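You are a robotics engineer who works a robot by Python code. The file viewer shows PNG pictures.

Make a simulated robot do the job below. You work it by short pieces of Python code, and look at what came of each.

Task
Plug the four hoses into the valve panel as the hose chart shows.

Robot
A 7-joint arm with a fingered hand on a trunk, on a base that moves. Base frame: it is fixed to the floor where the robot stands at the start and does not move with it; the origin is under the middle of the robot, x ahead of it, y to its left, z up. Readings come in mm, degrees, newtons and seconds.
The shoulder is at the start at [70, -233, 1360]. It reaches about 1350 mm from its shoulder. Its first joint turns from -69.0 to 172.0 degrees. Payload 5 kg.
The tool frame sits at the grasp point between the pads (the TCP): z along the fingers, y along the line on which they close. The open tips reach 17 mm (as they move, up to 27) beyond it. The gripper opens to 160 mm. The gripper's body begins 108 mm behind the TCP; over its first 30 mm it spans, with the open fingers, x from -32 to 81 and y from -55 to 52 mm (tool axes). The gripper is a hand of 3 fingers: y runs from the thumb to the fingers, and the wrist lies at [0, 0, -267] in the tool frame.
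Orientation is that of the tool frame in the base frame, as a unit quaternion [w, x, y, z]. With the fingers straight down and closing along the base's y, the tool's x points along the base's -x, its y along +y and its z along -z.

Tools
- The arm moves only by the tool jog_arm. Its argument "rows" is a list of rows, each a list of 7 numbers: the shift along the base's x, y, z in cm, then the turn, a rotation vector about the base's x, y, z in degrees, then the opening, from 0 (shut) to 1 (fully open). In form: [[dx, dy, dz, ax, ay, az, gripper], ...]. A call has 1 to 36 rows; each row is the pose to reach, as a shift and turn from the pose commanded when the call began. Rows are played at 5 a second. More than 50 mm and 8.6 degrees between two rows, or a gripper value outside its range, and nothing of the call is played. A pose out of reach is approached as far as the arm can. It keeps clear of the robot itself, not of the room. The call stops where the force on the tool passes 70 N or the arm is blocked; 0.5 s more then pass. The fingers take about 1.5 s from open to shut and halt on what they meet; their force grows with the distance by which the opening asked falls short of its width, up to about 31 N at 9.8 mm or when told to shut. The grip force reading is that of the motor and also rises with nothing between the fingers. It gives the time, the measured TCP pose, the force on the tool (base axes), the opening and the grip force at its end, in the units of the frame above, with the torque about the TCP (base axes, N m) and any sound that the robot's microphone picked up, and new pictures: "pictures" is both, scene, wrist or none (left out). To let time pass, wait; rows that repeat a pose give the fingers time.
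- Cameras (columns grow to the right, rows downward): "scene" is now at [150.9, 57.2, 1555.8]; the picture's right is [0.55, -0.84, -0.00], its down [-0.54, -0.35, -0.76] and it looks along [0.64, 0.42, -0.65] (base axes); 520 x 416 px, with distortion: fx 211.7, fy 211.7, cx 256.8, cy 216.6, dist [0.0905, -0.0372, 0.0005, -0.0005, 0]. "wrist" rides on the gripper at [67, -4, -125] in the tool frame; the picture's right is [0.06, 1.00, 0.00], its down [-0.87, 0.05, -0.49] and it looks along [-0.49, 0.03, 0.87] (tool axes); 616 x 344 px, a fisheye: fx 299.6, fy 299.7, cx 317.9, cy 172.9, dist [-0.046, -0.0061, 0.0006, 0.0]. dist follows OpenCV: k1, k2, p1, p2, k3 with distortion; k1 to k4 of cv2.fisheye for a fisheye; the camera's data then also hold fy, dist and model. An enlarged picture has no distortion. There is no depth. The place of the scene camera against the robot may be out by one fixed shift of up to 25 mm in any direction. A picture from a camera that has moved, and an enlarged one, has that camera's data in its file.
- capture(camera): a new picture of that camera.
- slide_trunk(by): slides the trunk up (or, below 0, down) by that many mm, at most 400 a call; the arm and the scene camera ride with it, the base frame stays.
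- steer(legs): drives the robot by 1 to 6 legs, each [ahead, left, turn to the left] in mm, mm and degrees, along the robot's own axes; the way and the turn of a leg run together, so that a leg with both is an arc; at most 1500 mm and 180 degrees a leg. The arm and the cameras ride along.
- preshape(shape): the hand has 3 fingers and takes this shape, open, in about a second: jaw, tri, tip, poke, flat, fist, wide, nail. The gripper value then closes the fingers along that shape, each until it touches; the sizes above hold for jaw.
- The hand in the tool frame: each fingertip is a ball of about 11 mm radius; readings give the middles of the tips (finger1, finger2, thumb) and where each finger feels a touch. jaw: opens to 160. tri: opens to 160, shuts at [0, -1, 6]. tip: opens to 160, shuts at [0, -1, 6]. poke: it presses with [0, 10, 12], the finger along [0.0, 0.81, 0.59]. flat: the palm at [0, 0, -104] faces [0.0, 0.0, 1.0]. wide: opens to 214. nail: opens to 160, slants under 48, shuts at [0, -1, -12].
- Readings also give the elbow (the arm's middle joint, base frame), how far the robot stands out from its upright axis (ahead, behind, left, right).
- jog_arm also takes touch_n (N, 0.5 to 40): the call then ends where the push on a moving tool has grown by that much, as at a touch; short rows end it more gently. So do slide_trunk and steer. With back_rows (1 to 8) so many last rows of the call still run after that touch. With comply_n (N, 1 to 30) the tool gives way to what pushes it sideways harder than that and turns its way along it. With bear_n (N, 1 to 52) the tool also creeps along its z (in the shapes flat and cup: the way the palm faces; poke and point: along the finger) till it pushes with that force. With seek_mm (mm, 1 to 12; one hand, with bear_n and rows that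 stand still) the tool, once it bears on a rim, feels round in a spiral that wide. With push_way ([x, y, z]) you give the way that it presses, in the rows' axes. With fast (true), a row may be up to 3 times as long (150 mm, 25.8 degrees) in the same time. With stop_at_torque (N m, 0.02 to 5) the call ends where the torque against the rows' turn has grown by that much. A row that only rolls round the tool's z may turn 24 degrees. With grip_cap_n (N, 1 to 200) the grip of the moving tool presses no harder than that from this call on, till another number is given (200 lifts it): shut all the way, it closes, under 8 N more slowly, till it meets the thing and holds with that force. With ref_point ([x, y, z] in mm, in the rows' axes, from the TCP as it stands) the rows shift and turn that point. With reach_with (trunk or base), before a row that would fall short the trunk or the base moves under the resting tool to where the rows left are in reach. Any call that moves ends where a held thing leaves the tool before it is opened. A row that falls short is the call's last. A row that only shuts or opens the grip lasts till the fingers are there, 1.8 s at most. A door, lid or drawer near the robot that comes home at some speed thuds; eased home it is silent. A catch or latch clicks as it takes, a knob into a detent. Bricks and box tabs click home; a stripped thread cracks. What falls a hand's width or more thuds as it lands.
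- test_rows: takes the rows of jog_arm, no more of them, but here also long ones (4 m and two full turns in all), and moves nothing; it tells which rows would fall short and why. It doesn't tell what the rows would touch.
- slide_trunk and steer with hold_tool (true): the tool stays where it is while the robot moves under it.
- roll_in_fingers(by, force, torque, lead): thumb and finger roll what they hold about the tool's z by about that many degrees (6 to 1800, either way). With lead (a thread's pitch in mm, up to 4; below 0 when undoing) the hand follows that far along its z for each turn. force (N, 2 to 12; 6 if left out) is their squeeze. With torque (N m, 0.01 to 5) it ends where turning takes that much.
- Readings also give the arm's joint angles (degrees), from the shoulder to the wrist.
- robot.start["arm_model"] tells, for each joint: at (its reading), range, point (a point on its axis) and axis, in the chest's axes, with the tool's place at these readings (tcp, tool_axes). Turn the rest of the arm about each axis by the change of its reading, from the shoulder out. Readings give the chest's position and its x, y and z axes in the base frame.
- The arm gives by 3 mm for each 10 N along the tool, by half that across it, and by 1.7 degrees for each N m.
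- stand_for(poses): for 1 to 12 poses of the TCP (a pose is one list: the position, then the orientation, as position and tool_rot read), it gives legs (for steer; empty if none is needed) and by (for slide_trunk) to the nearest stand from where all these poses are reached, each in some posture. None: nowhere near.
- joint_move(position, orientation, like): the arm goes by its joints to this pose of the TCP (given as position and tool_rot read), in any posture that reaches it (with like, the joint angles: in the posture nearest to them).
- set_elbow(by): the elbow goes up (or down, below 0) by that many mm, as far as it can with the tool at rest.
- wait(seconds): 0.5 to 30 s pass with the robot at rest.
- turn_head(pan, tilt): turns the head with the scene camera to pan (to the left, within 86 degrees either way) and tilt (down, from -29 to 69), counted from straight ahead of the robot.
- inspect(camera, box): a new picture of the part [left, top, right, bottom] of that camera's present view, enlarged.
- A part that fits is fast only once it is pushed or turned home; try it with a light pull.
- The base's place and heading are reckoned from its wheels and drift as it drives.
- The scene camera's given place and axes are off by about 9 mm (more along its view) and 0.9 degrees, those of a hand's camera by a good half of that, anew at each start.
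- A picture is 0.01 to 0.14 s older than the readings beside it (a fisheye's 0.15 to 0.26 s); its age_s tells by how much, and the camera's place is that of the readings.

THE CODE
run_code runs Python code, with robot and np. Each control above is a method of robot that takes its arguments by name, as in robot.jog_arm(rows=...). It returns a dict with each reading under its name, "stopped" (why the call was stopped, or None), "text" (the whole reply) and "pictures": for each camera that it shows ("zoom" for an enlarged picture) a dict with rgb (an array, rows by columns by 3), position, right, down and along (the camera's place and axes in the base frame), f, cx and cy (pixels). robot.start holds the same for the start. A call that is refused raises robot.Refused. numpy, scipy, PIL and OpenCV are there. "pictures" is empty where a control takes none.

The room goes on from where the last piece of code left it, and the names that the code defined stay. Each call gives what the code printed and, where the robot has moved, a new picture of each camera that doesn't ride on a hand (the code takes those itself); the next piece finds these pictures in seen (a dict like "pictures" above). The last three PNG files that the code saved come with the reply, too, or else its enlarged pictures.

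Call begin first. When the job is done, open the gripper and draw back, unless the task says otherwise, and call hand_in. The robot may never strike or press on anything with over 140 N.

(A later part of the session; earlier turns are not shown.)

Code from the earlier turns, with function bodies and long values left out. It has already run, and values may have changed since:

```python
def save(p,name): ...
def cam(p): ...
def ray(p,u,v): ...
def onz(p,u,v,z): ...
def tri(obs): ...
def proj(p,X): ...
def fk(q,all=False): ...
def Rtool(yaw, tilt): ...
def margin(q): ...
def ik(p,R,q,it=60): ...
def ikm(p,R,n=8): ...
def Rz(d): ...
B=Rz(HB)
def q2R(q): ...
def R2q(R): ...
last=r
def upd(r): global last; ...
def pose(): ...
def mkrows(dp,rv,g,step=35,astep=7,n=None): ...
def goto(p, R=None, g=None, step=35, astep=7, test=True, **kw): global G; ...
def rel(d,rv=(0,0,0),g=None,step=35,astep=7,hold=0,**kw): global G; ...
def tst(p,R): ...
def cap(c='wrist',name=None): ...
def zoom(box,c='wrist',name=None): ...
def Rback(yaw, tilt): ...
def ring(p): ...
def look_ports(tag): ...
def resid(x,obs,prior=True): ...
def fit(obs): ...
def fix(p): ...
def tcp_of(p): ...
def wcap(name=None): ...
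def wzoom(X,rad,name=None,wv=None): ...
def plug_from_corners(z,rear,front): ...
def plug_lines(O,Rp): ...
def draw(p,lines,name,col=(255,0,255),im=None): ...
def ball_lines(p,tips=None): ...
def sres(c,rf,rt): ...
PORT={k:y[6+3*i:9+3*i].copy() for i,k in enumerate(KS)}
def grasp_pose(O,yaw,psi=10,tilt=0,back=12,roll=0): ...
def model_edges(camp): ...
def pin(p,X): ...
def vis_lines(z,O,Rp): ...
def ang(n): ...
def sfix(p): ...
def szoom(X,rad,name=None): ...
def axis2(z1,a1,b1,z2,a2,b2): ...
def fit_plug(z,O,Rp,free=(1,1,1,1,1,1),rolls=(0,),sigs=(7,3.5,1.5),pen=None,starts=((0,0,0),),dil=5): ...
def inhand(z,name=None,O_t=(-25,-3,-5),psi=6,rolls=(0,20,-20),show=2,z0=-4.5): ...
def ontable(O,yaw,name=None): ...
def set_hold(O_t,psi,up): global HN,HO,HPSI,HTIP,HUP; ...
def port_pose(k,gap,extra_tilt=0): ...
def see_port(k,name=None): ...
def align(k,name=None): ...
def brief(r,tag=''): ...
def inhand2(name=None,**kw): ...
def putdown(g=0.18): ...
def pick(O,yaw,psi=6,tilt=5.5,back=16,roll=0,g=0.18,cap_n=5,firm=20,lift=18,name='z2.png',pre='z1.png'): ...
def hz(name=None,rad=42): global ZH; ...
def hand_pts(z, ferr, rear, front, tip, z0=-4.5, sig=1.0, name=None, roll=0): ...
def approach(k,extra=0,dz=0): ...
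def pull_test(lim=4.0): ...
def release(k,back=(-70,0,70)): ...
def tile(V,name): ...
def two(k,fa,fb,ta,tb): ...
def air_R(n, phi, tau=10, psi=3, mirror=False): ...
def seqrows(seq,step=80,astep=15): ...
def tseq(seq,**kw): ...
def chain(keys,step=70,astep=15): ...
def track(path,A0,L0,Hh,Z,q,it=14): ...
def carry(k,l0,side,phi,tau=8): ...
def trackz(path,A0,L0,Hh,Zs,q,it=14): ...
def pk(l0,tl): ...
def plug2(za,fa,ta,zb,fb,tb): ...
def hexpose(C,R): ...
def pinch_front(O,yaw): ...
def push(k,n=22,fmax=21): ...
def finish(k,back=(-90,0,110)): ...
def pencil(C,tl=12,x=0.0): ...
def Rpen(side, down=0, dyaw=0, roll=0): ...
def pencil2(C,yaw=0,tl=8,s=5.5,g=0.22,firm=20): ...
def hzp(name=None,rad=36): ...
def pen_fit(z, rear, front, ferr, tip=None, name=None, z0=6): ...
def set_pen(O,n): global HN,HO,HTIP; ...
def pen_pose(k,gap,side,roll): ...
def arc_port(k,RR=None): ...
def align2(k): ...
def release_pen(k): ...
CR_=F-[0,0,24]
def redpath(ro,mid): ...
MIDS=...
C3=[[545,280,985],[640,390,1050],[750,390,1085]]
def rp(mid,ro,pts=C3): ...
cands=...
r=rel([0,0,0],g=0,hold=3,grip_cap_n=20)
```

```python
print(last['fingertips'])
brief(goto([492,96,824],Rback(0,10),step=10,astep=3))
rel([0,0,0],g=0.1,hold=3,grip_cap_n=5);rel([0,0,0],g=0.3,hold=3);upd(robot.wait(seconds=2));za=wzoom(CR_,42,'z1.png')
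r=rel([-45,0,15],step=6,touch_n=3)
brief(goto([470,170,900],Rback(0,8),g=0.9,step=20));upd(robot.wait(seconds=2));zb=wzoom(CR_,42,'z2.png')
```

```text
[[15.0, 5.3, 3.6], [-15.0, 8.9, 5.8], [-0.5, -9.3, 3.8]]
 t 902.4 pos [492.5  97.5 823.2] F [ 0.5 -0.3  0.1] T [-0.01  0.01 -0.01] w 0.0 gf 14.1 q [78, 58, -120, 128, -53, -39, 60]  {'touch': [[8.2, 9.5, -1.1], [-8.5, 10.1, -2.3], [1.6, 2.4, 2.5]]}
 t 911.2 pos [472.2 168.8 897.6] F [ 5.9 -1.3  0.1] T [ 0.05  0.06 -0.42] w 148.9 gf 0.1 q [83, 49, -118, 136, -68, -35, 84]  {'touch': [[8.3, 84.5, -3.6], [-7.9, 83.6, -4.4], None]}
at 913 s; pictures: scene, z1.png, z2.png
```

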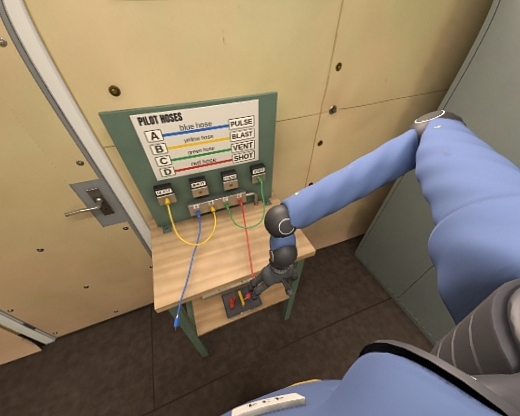

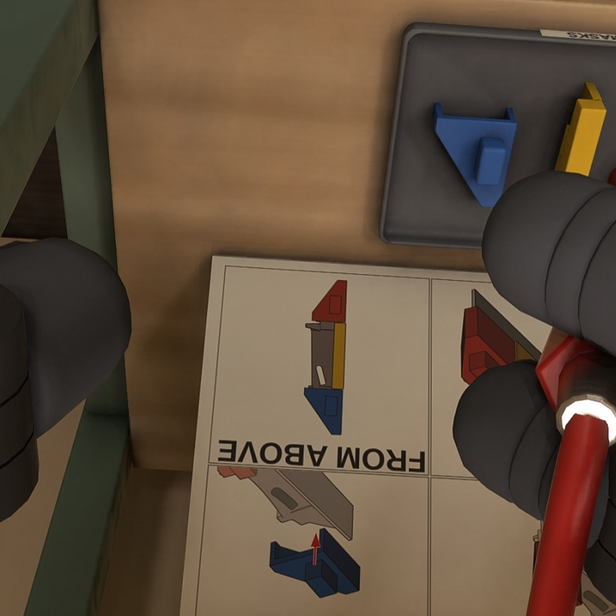

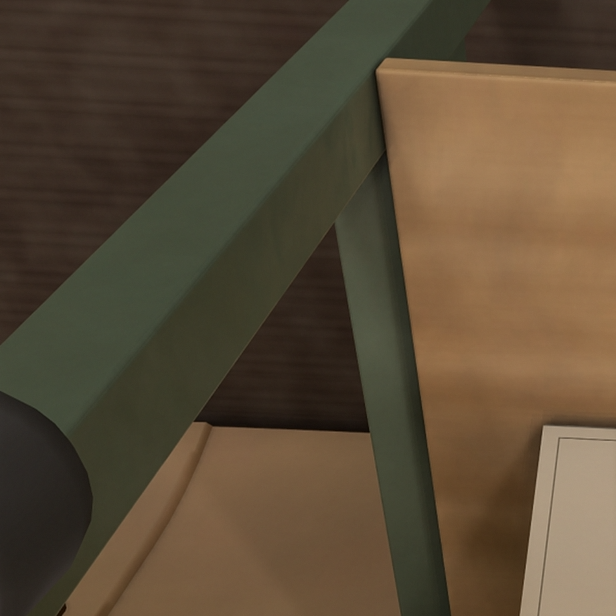

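```python
r=rel([30,-10,0],step=5);brief(r);upd(robot.wait(seconds=1));brief(last);print(last['fingertips'])
wa=wcap('w1.png');P,Rt=tcp_of(wa);z=wzoom(P+Rt@[0,84,4],45,'z1.png',wa)
zs=szoom(PORT['D']-[20,0,0],70,'z3.png')
```

```text
t 915.1 pos [500.1 158.3 899.3] F [-0.9 -0.4 -0.8] T [ 0.02 -0.04  0.04] w 144.8 gf 0.0 q [84, 50, -117, 133, -66, -32, 78]  {'touch': [[8.1, 83.6, -4.5], [-6.4, 81.7, -4.8], None]}
 t 916.2 pos [500.1 158.6 899.2] F [-0.5  0.2  0.4] T [ 0.   -0.03  0.02] w 143.8 gf 0.1 q [84, 50, -117, 133, -66, -32, 78]  {'touch': [[7.9, 84.3, -5.9], [-8.2, 81.3, -3.3], None]}
[[15.5, 82.0, 5.5], [-15.3, 81.3, 6.3], [-0.3, -83.9, 4.7]]
at 916 s; pictures: scene, w1.png, z1.png, z3.png
```

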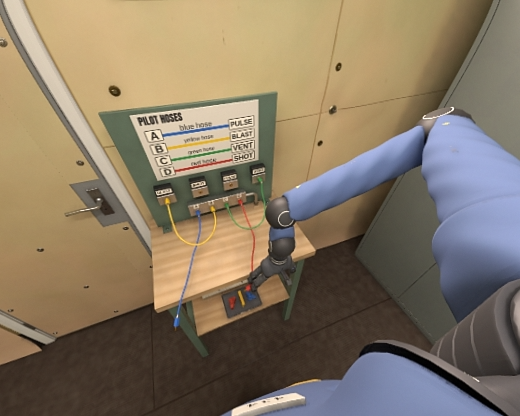

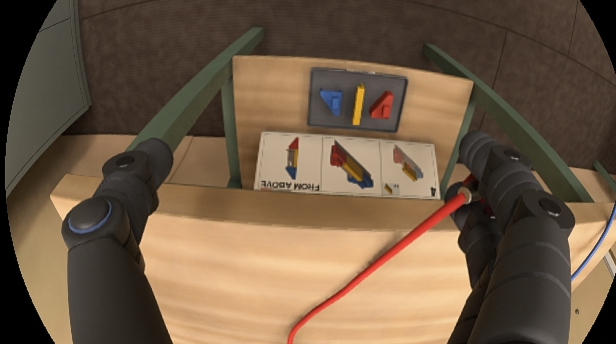

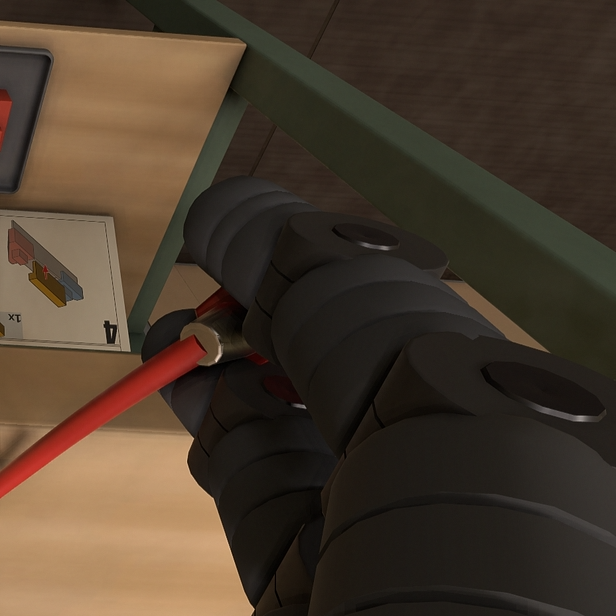

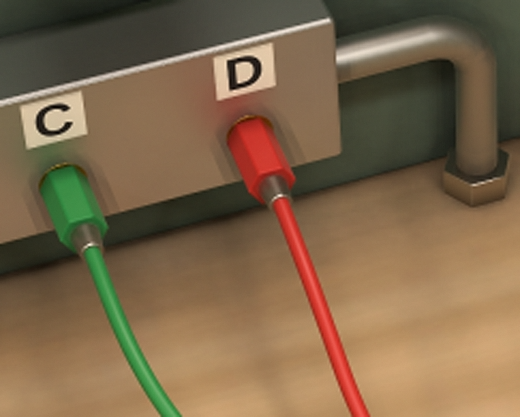

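```python
WG=np.array([0,83,-4.])
def wpose(C,R): return np.array(C,float)-R@WG,R
seq=[wpose([530,270,980],Rback(20,5)),wpose([540,300,1020],Rback(65,5))]
print(tseq(seq,step=40))
for p_,R_ in seq: r=goto(p_,R_,step=12,astep=4,touch_n=3);brief(r);assert not r['stopped']
upd(robot.wait(seconds=.5));robot.turn_head(pan=-15,tilt=55)
zs=szoom([540,300,1020],45,'z3.png');wa=wcap('w1.png')
```

```text
7 every row is in reach

 t 920.9 pos [557.1 192.  975. ] F [-0.  -0.5 -0.2] T [-0.02  0.02  0.01] w 145.4 gf 0.0 q [91, 47, -112, 130, -70, -18, 60]  {'touch': [[8.1, 83.0, -4.7], [-8.2, 81.4, -4.3], None]}
 t 925.6 pos [ 617.5  265.  1016. ] F [-0.1  1.  -0.9] T [ 0.02 -0.01 -0.02] w 144.2 gf 0.1 q [95, 40, -110, 123, -69, -7, 16]  {'touch': [[7.9, 83.1, -3.7], [-7.8, 82.4, -4.3], None]}
at 927 s; pictures: scene, z3.png, w1.png
```

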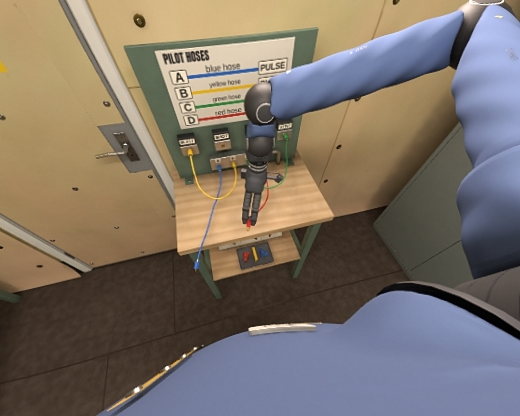

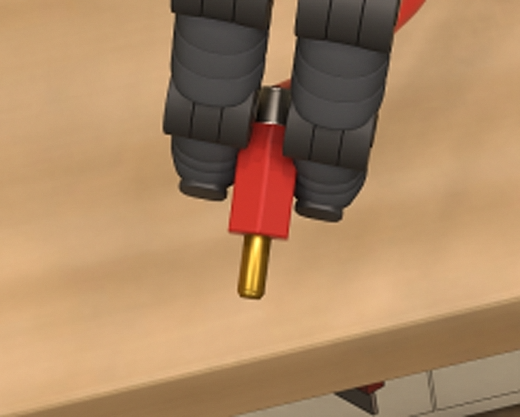

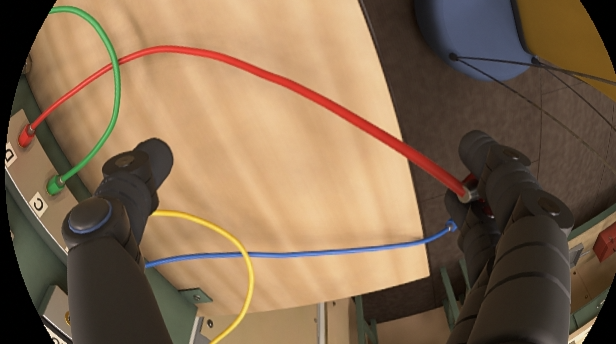

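```python
for C_,dy in [([610,330,960],0),([610,330,960],30),([620,250,960],0),([620,250,960],30),([600,380,960],60)]:
    seq=[wpose([570,C_[1],1010],Rback(80+dy,0)),wpose([600,C_[1],990],Rpen(-1,55,dy)),wpose(C_,Rpen(-1,20,dy)),wpose(np.array(C_)-[0,0,72],Rpen(-1,20,dy))]
    print(C_,dy,tseq(seq,step=40,astep=11).strip()[:200])
```

```text
[610, 330, 960] 0 12 would fall short: row 9, 10, 11, 12 (row 9: joint 3, 5 at its end (1 is at the shoulder); short by 7.0 mm and 8.0 degrees; another posture of the arm reaches the last pose; with reach_with the robo
[610, 330, 960] 30 15 every row is in reach
[620, 250, 960] 0 12 would fall short: row 9, 10, 11, 12 (row 9: joint 3, 5 at its end (1 is at the shoulder); short by 6.0 mm and 7.0 degrees; another posture of the arm reaches the last pose; with reach_with the robo
[620, 250, 960] 30 15 every row is in reach
[600, 380, 960] 60 17 every row is in reach
at 927 s; pictures: scene
```

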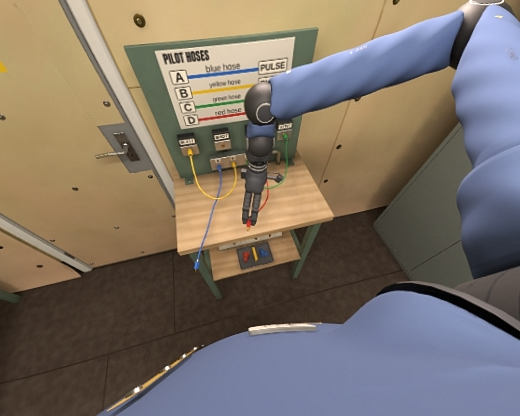

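```python
r=upd(robot.wait(seconds=0.5));brief(r)
w=wcap('w.png')
s=szoom([680,230,950],260,'s.png')
print(r['text'])
```

```text
t 927.7 pos [ 617.4  265.1 1016.1] F [-1.   0.7  0.2] T [-0.01 -0.01  0.01] w 144.2 gf 0.1 q [95, 40, -110, 123, -69, -7, 16]  {'touch': [[7.0, 83.3, -4.6], [-8.5, 82.0, -2.9], None]}
time: 927.7
position: [543.3, 395.3, 1016.1]
tool_rot: [0.033, -0.628, 0.777, 0.028]
force: [-1.1, 0.5, 0.2]
mean force: [-0.04, -0.14, -0.32]
wrist_torque: [-0.01, -0.01, 0.01]
grip_width: 144.2
grasp_force: 0.1
shape: jaw
fingertips: [[14.9, 81.3, 6.5], [-14.6, 83.8, 6.3], [-0.3, -83.9, 4.7]]
touch: [[7.0, 83.3, -4.6], [-8.5, 82.0, -2.9], -]
joint angles: [94.8, 39.6, -109.6, 122.7, -69.4, -7.4, 16.2]
elbow: [547.4, -37.9, 1501.1]
trunk travel left (down, up): [-865.0, 75.0]
robot x, y, heading: [-86.3, 395.4, 13.1]
stands out: [712.0, 280.0, 280.0, 660.0]
chest position: [-81.1, 391.7, 1474.1]
chest axes: [[0.9751, 0.2216, -0.0044], [-0.2216, 0.9751, 0.0038], [0.0051, -0.0027, 1.0]]
head pan, tilt: [-15.1, 54.9]
at 928 s; pictures: scene, w.png, s.png
```

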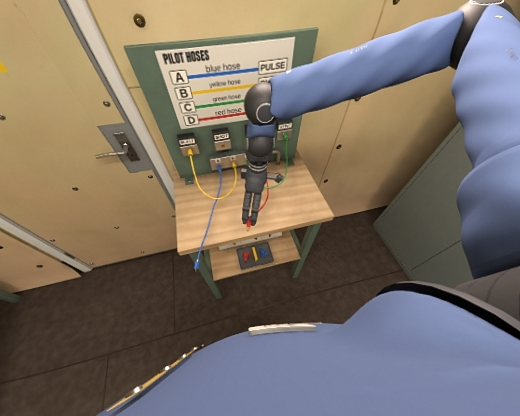

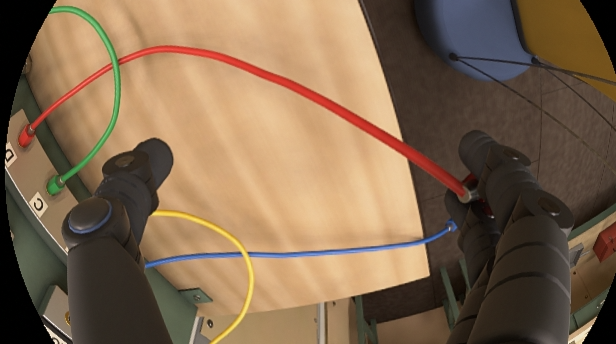

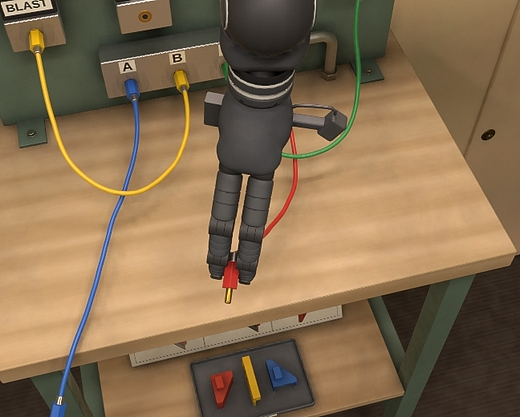

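```python
seq=[wpose([575,270,1010],Rback(110,0)), wpose([600,260,990],Rpen(-1,55,30)), wpose([610,250,960],Rpen(-1,25,30))]
print(tseq(seq+[wpose([610,250,888],Rpen(-1,25,30))]))
def runseq(seq,step=25,astep=7,**kw):
    for p_,R_ in seq:
        r=goto(p_,R_,step=step,astep=astep,**kw);brief(r)
        if r['stopped']: return False
    return True
runseq(seq[:2],touch_n=4)
w=wcap('w.png');s=szoom([680,230,950],260,'s.png')
```

```text
10 every row is in reach

 t 930.2 pos [ 653.2  297.9 1006.3] F [ 0.   0.6 -0.2] T [0.03 0.   0.02] w 143.9 gf 0.0 q [97, 31, -113, 115, -70, -3, -28]  {'touch': [[8.1, 84.0, -4.0], [-7.7, 83.2, -4.6], None]}
 t 932.8 pos [ 659.9  295.1 1035.5] F [ 0.2 -0.1  0.1] T [-0.01  0.02 -0.02] w 144.3 gf 0.1 q [92, 48, -113, 132, -46, -40, -51]  {'touch': [[7.8, 84.0, -5.0], [-7.6, 82.2, -4.2], None]}
at 933 s; pictures: scene, w.png, s.png
```

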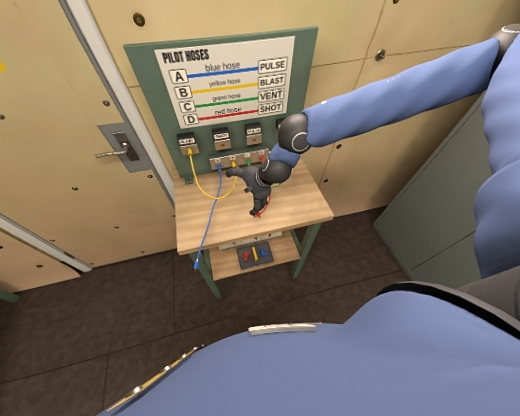

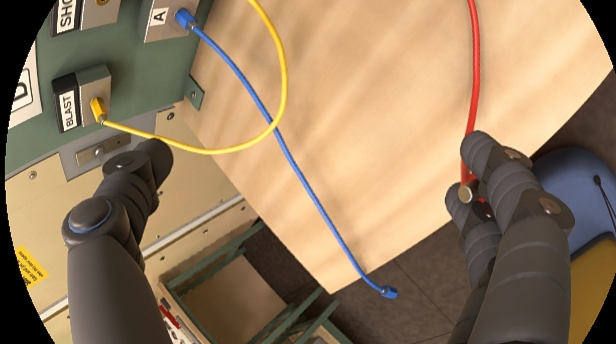

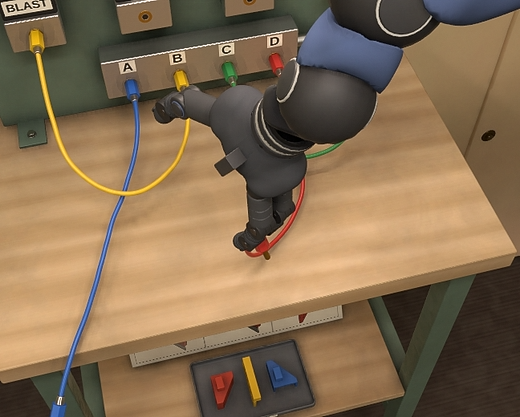

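```python
runseq([wpose([610,250,945],Rpen(-1,28,30))],touch_n=4)
upd(robot.wait(seconds=.5))
w=wcap('w.png');s=szoom([610,250,935],70,'s.png')
P,Rt=tcp_of(w);z=wzoom(P+Rt@WG,50,'z.png',w)
```

```text
t 934.9 pos [ 647.1  272.1 1015.4] F [0.1 0.9 0.4] T [ 0.    0.05 -0.04] w 144.3 gf 0.2 q [63, 62, -112, 134, 25, -43, -120]  {'touch': [[6.8, 82.9, -3.8], [-7.8, 82.6, -3.8], None]}
at 935 s; pictures: scene, w.png, s.png, z.png
```

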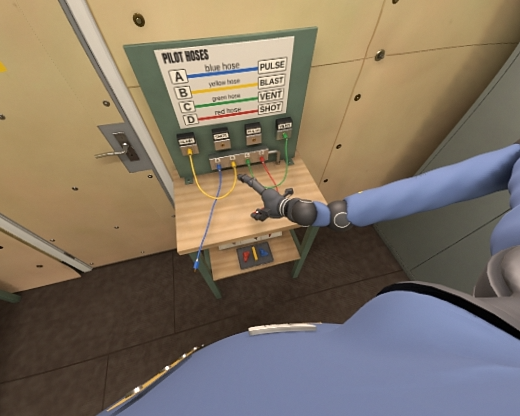

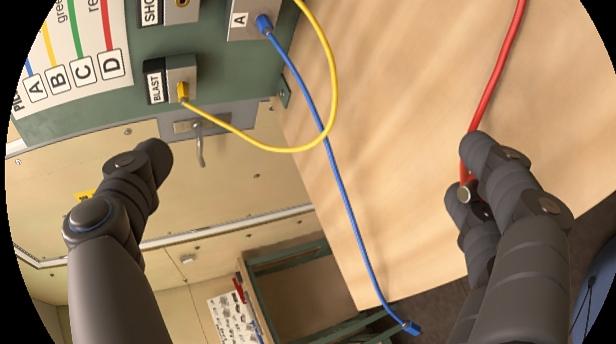

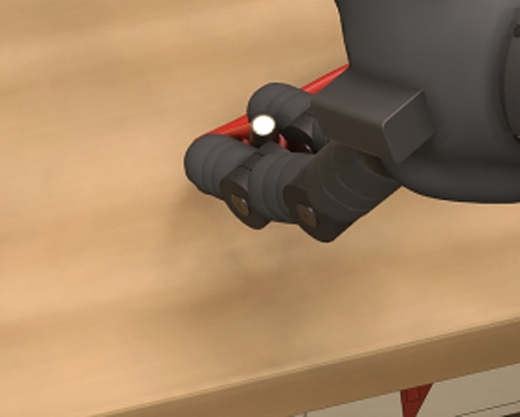

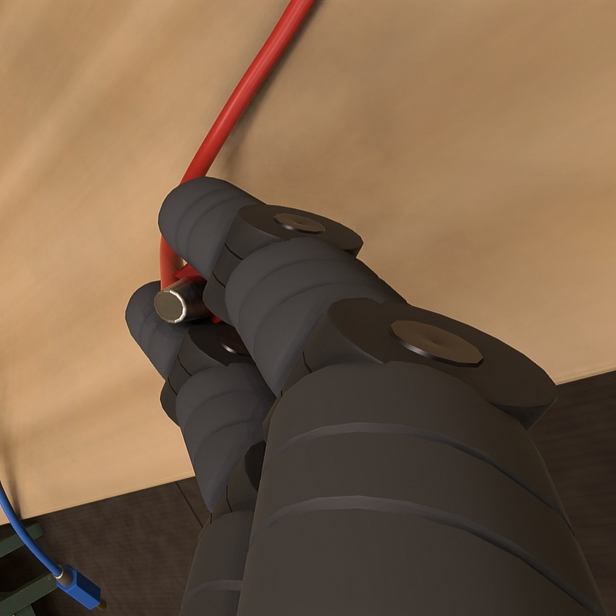

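```python
print('elbow',B.T@np.array(last['elbow']),last['stands out'])
r=rel([0,0,-45],step=3,touch_n=2.5);brief(r)
upd(robot.wait(seconds=.5));brief(last)
w=wcap();P,Rt=tcp_of(w);print('wedge',P+Rt@WG);z=wzoom(P+Rt@WG,50,'z.png',w);s=szoom(P+Rt@WG,70,'s.png')
print('elbow',B.T@np.array(last['elbow']),last['stands out'])
```

```text
elbow [ 326.13829665 -306.77910857 1322.2       ] [704.0, 280.0, 280.0, 805.0]
 t 938.0 pos [646.3 272.5 992.7] F [0.  1.  1.6] T [ 0.04  0.06 -0.03] w 144.4 gf 0.1 q [61, 61, -113, 132, 28, -41, -122] STOP:stopped in row 10: the force on the tool changed by as much  {'touch': [[7.5, 83.2, -5.0], [-8.4, 83.0, -3.1], None]}
 t 938.6 pos [646.2 272.6 992.8] F [-0.8  1.3  2.2] T [ 0.01  0.07 -0.02] w 144.4 gf 0.0 q [61, 61, -113, 132, 28, -41, -122]  {'touch': [[7.2, 83.9, -4.0], [-7.7, 83.2, -3.6], None]}
wedge [610.2504574  250.60855339 920.18901516]
elbow [ 330.99121664 -298.95995468 1313.3       ] [704.0, 280.0, 280.0, 800.0]
at 939 s; pictures: scene, z.png, s.png
```

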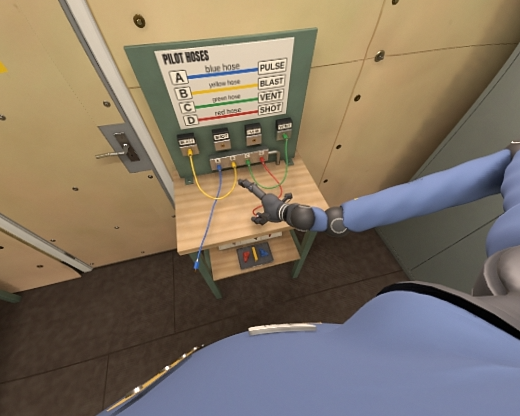

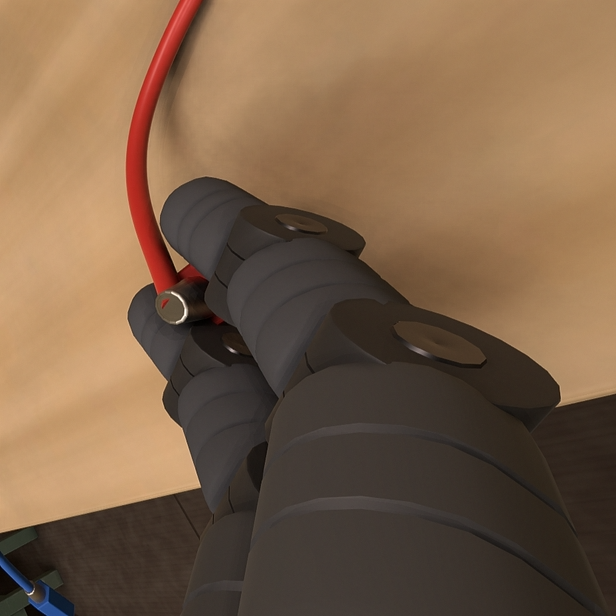

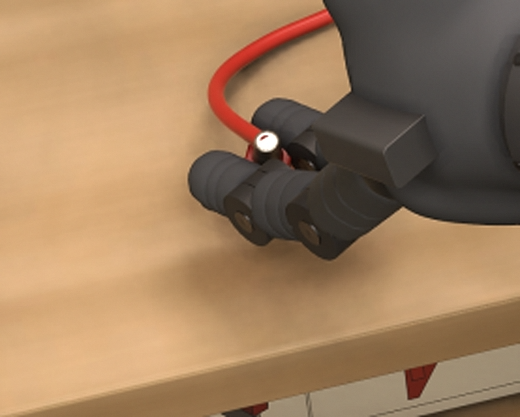

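```python
for i in range(8):
    r=rel([0,0,-2],hold=2);F=B.T@np.array(r['force']);P,Rt=pose()
    print(i,(B.T@(P+Rt@WG)).round(1),F.round(1),r['grip_width'],r['grasp_force'],r['touch'],r.get('heard',''),r['stopped'] or '')
    if np.linalg.norm(F)>18 or r['stopped']: break
w=wcap();P,Rt=tcp_of(w);z=wzoom(P+Rt@WG,50,'z.png',w);s=szoom(P+Rt@WG,70,'s.png')
```

```text
0 [610.  249.8 919.7] [-1.1  0.2  4.3] 144.3 0.2 [[6.7, 83.1, -3.4], [-7.9, 81.8, -2.3], None]  
1 [609.  251.4 916.5] [-0.5  0.8  7.3] 143.4 0.0 [[7.0, 82.5, -3.8], [-7.6, 82.5, -3.8], None]  
2 [610.1 250.9 914.8] [ 0.3 -0.5  3.2] 144.6 0.0 [[6.0, 83.6, -5.9], [-8.3, 84.3, -5.5], None]  
3 [609.7 250.1 912.6] [-0.6 -1.3  5.5] 143.9 0.1 [[6.8, 84.0, -4.4], [-8.0, 81.9, -4.9], None]  
4 [608.7 251.4 912.2] [-0.9 -1.   8.6] 143.7 0.1 [[6.9, 82.6, -4.0], [-9.0, 81.8, -5.9], None]  
5 [609.8 250.2 907.3] [-1.  -0.2  3.8] 145.7 0.0 [[7.6, 87.2, -5.7], [-7.8, 83.9, -6.7], None]  
6 [609.  251.2 907.4] [-1.1  0.2  1.7] 145.6 0.0 [[7.4, 83.5, -4.8], [-8.5, 82.6, -3.2], None]  
7 [609.3 250.3 903.2] [-0.2 -0.2  2.4] 143.7 0.0 [[6.9, 83.3, -4.0], [-8.6, 82.1, -4.1], None]
at 947 s; pictures: scene, z.png, s.png
```

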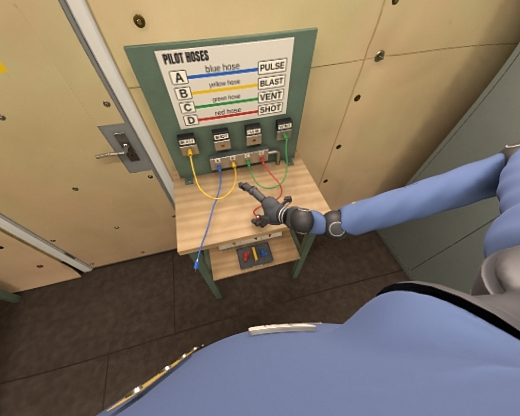

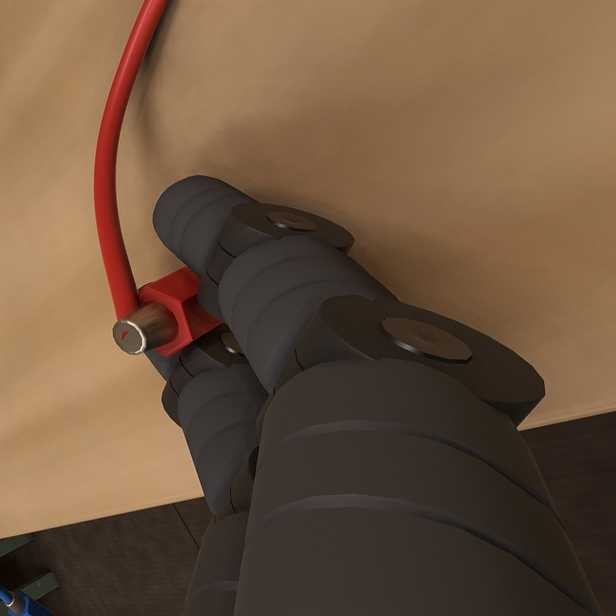

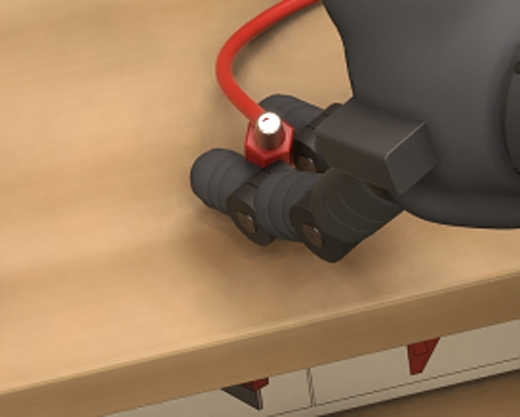

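```python
for i in range(6):
    r=rel([0,0,-2],hold=2);F=B.T@np.array(r['force']);P,Rt=pose()
    print(i,(B.T@(P+Rt@WG)).round(1),F.round(1),r['grip_width'],r['grasp_force'],r['touch'],r.get('heard',''),r['stopped'] or '')
    if np.linalg.norm(F)>11 or r['stopped'] or r['touch'][0] is None or r['touch'][1] is None: break
w=wcap();P,Rt=tcp_of(w);z=wzoom(P+Rt@WG,50,'z.png',w);s=szoom(P+Rt@WG,70,'s.png')
```

```text
0 [610.7 252.  902.6] [-0.3  0.4 -0.3] 144.7 0.1 [[7.0, 84.2, -1.3], [-9.1, 82.3, -5.9], None]  
1 [610.3 251.5 899.6] [-0.9  0.2  0.8] 144.4 0.0 [[7.2, 82.7, -1.4], [-8.2, 81.6, -4.7], None]  
2 [610.7 252.1 897.7] [-0.5  0.3  1.4] 143.5 0.0 [[7.2, 83.1, -4.6], [-8.8, 82.0, -7.5], None]  
3 [610.4 249.5 895.6] [-1.1  1.3  2.5] 144.6 0.1 [[11.0, 85.6, 1.6], [-9.2, 81.6, -11.4], None]  
4 [609.1 250.2 896. ] [-2.1 -0.   4.3] 144.5 0.1 [[12.4, 84.9, 3.2], [-12.0, 85.1, 5.0], None]  
5 [609.2 250.4 895.5] [-2.1 -1.4  8.3] 143.0 0.1 [[13.8, 87.8, 9.3], [-12.3, 86.0, 5.6], None]
at 953 s; pictures: scene, z.png, s.png
```

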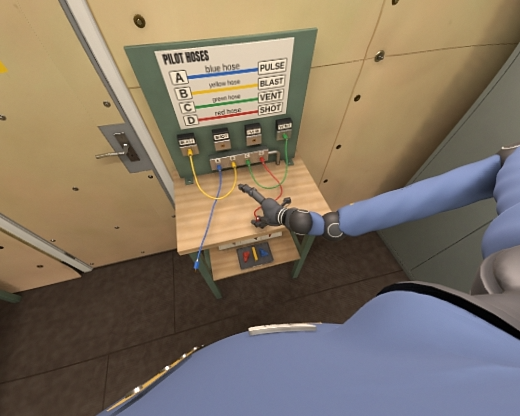

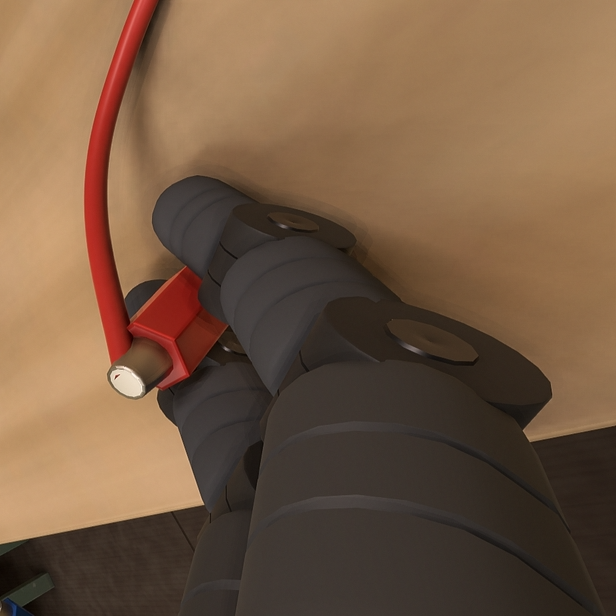

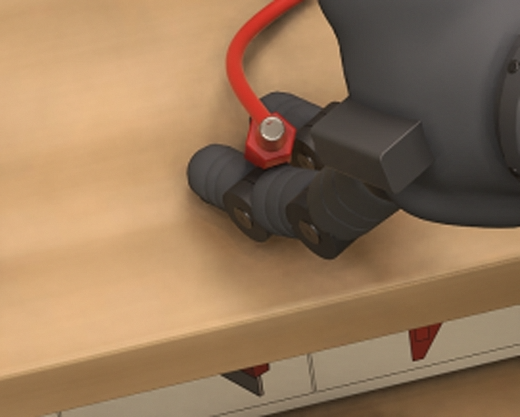

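```python
r=rel([0,0,14],step=3);upd(robot.wait(seconds=1));brief(last)
w=wcap('w.png');P,Rt=tcp_of(w);z=wzoom(P+Rt@WG,50,'z.png',w);s=szoom(P+Rt@WG,70,'s.png')
```

```text
t 956.0 pos [646.5 272.4 976.7] F [-0.4  0.7 -0.7] T [-0.01 -0.02  0.  ] w 144.7 gf 0.1 q [59, 60, -113, 130, 29, -40, -123]  {'touch': [[5.8, 83.5, -8.3], [-9.5, 81.3, -11.5], None]}
at 956 s; pictures: scene, w.png, z.png, s.png
```

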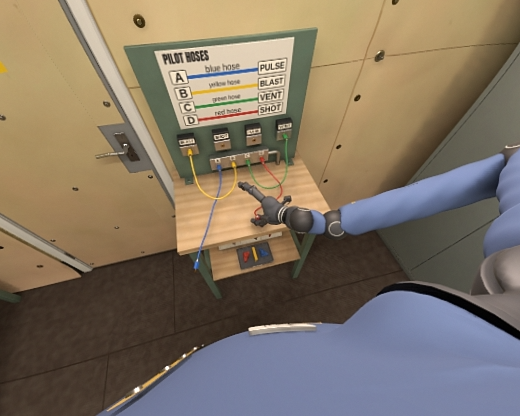

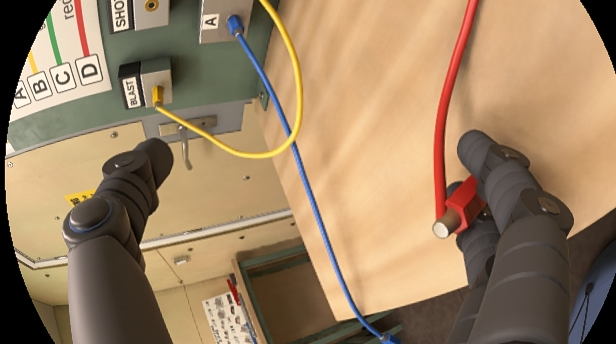

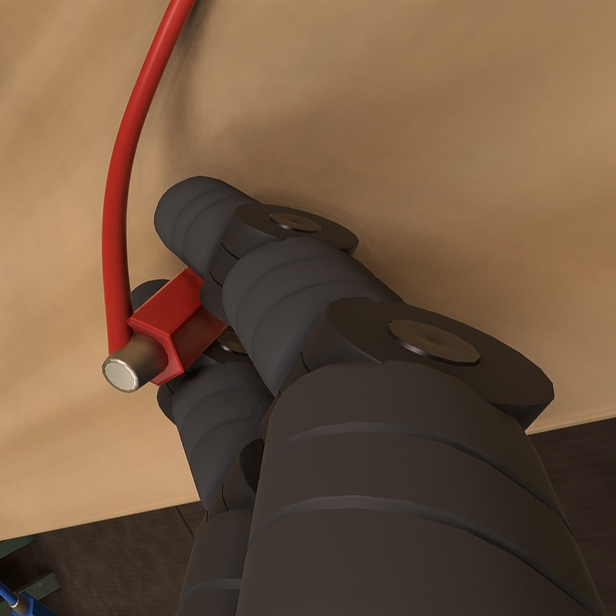

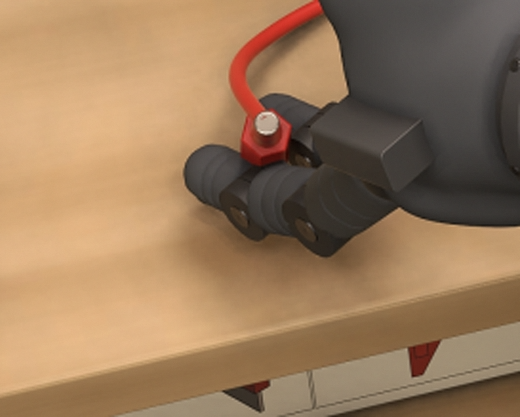

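```python
seq=[wpose([605,250,950],Rpen(-1,28,30)),wpose([590,250,960],Rpen(-1,55,30)), wpose([545,240,950],Rback(110,0))]
print(tseq(seq+[wpose([520,200,940],Rback(75,0))]))
runseq(seq,touch_n=3)
upd(robot.wait(seconds=.5))
w=wcap('w.png');P,Rt=tcp_of(w);z=wzoom(P+Rt@WG,50,'z.png',w);s=szoom([680,230,950],260,'s.png')
```

```text
9 every row is in reach

 t 958.5 pos [ 641.7  270.8 1021.9] F [ 0.8 -0.3 -0.7] T [-0.01  0.   -0.01] w 142.6 gf 0.1 q [63, 62, -112, 134, 25, -43, -120]  {'touch': [[6.3, 84.0, -9.3], [-8.9, 81.9, -11.3], None]}
 t 960.1 pos [ 653.1  284.4 1003.4] F [-0.2 -0.7 -0.2] T [ 0.02  0.04 -0.02] w 144.2 gf 0.2 q [87, 50, -113, 132, -42, -42, -57]  {'touch': [[6.1, 84.4, -7.5], [-8.7, 82.5, -8.1], None]}
 t 963.3 pos [621.7 270.2 947.9] F [-0.   0.3  0.5] T [ 0.    0.01 -0.01] w 144.0 gf 0.0 q [90, 34, -114, 116, -68, -11, -30]  {'touch': [[5.4, 84.4, -8.3], [-8.9, 81.4, -10.2], None]}
at 964 s; pictures: scene, w.png, z.png, s.png
```

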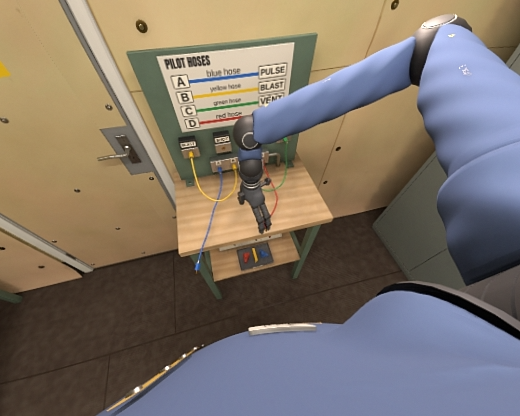

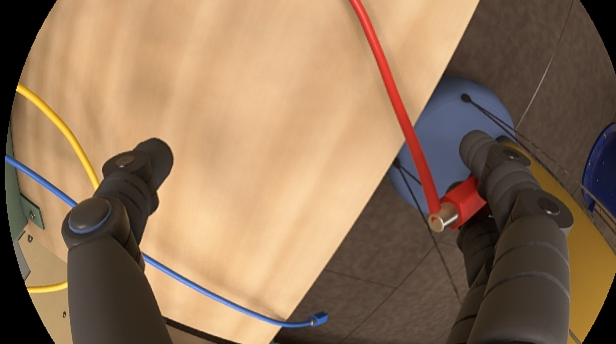

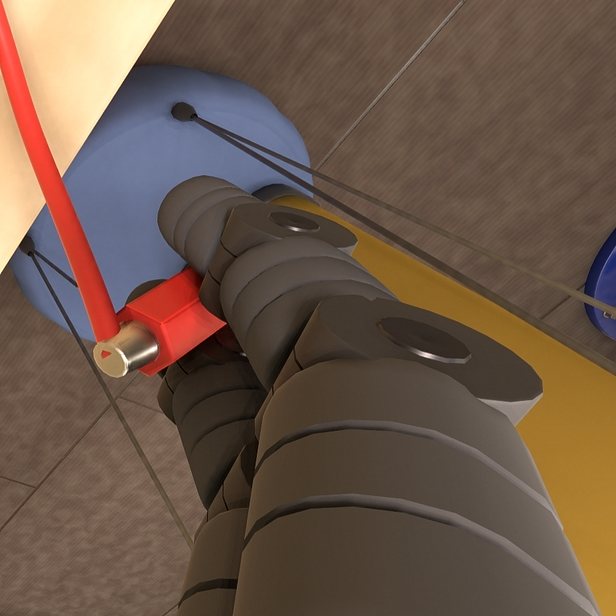

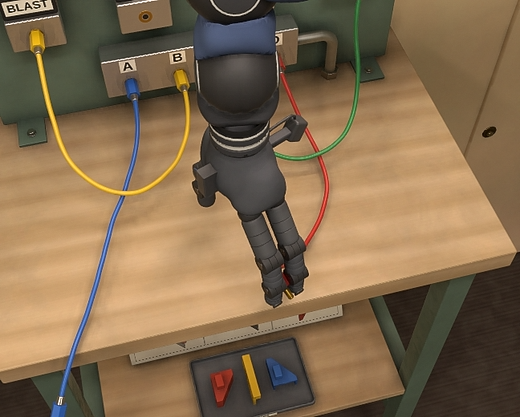

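```python
runseq([wpose([520,180,935],Rback(80,0))],touch_n=3)
for i in range(10):
    r=rel([-10,0,0],step=3,hold=1,touch_n=3);F=B.T@np.array(r['force']);P,Rt=pose();W=B.T@(P+Rt@WG)
    print(i,W.round(1),np.linalg.norm(W-[885,146,951]).round(0),F.round(1),r['touch'],r.get('heard',''),r['stopped'] or '')
    if r['stopped'] or r['touch'][0] is None or r['touch'][1] is None or F[0]>3: break
upd(robot.wait(seconds=1))
w=wcap('w.png');P,Rt=tcp_of(w);z=wzoom(P+Rt@WG,50,'z.png',w);s=szoom([680,230,950],260,'s.png')
```

```text
t 969.0 pos [601.3 164.7 928.3] F [ 0.6 -0.4 -0.5] T [ 0.05 -0.01 -0.01] w 144.9 gf 0.1 q [88, 46, -114, 118, -68, -13, -10]  {'touch': [[5.8, 83.8, -5.7], [-9.4, 82.4, -7.9], None]}
0 [509.  180.5 934.4] 378.0 [ 0.2 -0.   1.1] [[5.5, 83.9, -5.7], [-8.2, 81.6, -9.1], None]  
1 [499.6 177.8 934.1] 387.0 [ 0.1 -0.1  0.8] [[5.5, 83.2, -6.6], [-8.6, 81.9, -8.8], None]  
2 [490.5 179.  932.1] 396.0 [-0.2  0.5 -0.5] [[6.1, 83.7, -5.5], [-9.0, 82.5, -7.8], None]  
3 [480.9 179.7 934.1] 406.0 [0.8 0.2 0.2] [[6.4, 83.3, -6.7], [-8.6, 81.8, -6.5], None]  
4 [470.7 180.6 933. ] 416.0 [-0.1  0.7 -0.2] [[6.3, 84.2, -6.1], [-9.7, 81.3, -3.3], None]  
5 [459.6 180.2 933.6] 427.0 [-0.5 -0.1  0. ] [[6.1, 78.9, 5.2], [-6.8, 83.1, 3.6], None]  
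Traceback (most recent call last):
  File "code137", line 4, in <module>
    print(i,W.round(1),np.linalg.norm(W-[885,146,951]).round(0),F.round(1),r['touch'],r.get('heard',''),r['stopped'] or '')
                                                                           ~^^^^^^^^^
KeyError: 'touch'
at 979 s; pictures: scene
```

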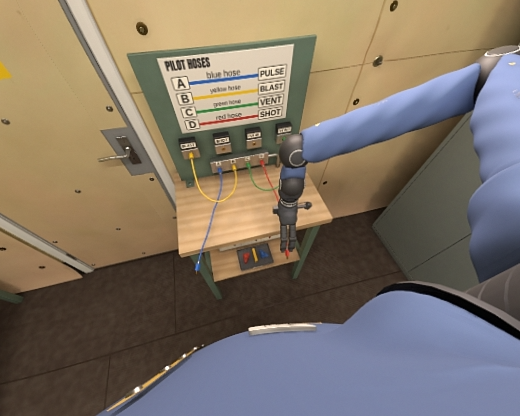

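```python
upd(robot.wait(seconds=2));brief(last)
w=wcap('w.png');s=szoom([680,230,950],260,'s.png');s2=szoom([510,170,850],70,'s2.png')
```

```text
t 982.8 pos [531.3 165.  930.2] F [ 0.1 -0.6  1. ] T [ 0.01 -0.    0.01] w 143.9 gf 0.1 q [86, 48, -115, 126, -68, -18, -4]  {}
at 983 s; pictures: scene, w.png, s.png, s2.png
```

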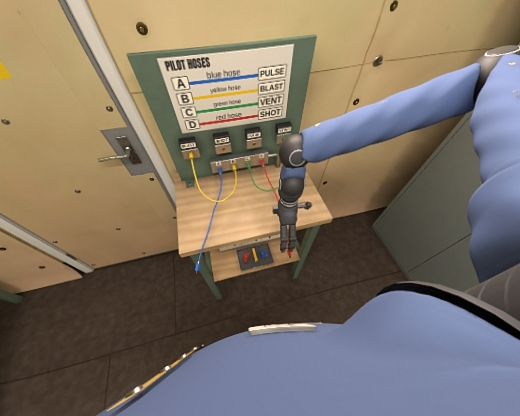

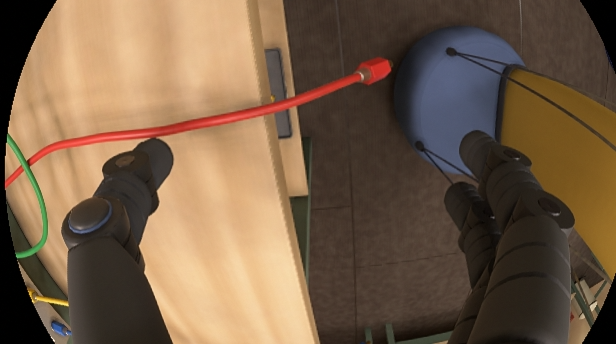

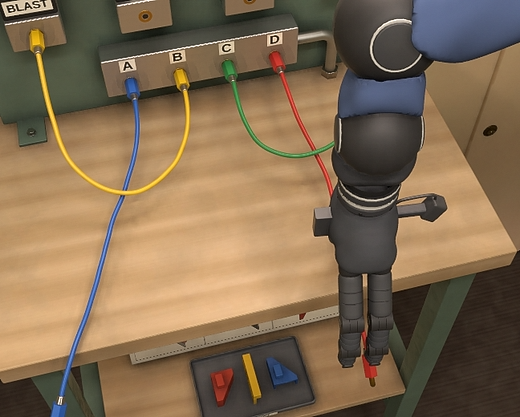

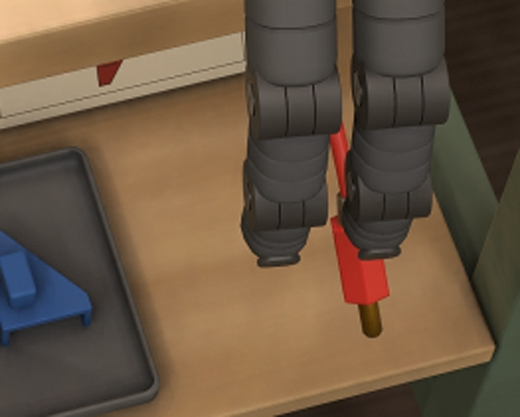

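```python
za=wzoom(onz(w,375,70,830),45,'za.png')
r=rel([0,0,40],step=15);r=goto([470,60,965],Rback(10,5),g=0.6,step=25);upd(robot.wait(seconds=1));brief(last)
wb=wcap('w.png')
Xg=onz(w,375,70,830);print(Xg)
zb=wzoom(Xg,60,'zb.png',wb)
```

```text
t 987.6 pos [469.4  60.7 965.3] F [ 0.2  0.4 -0.4] T [-0.02 -0.01  0.  ] w 95.6 gf 0.0 q [91, 66, -117, 138, -69, -24, 58]  {}
[482.17276117 138.50794403 830.        ]
at 988 s; pictures: scene, za.png, w.png, zb.png
```

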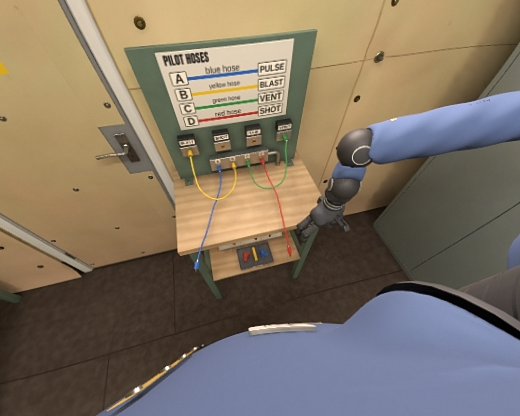

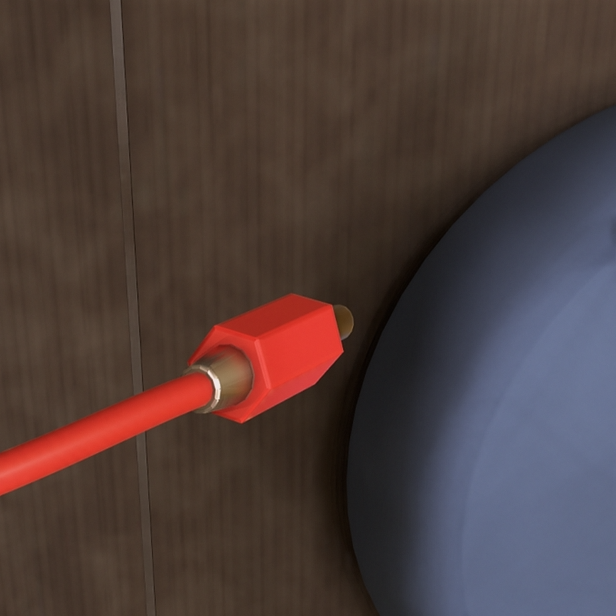

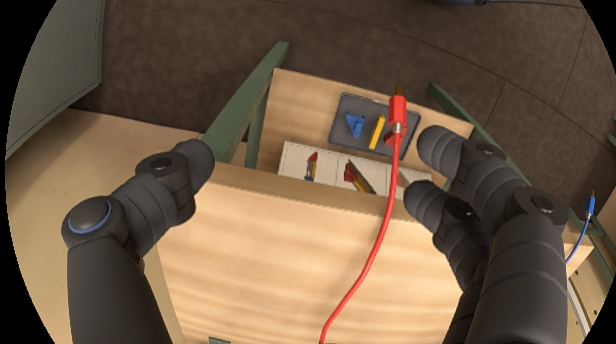

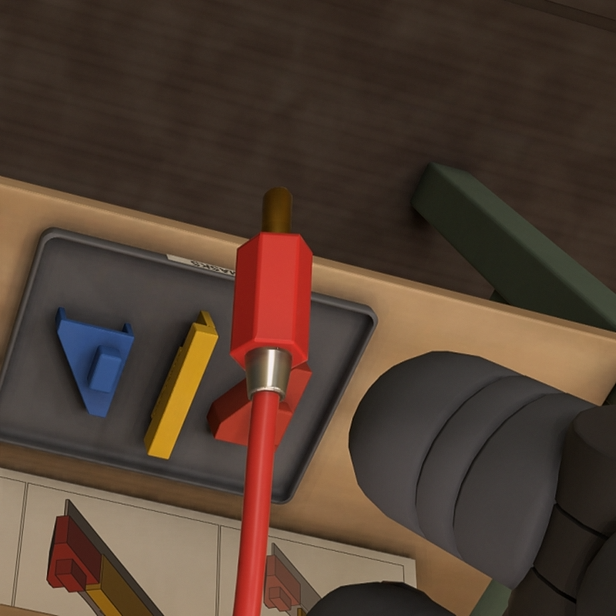

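```python
C,n=plug2(za,(203,389),(343,321),zb,(266,384),(278,196))
print(C,n)
upd(robot.wait(seconds=5))
zb2=wzoom(Xg,60,'zb.png')
```

```text
[493.9 143.7 826.6] [460.7 140.7 792.3] 47.8 [-174.8  -45.7] [0.0, 0.0] [0.3, 0.3]
[479.04561152 142.32955192 811.22166075] [-0.69534823 -0.06277562 -0.71592601]
at 993 s; pictures: scene, zb.png
```

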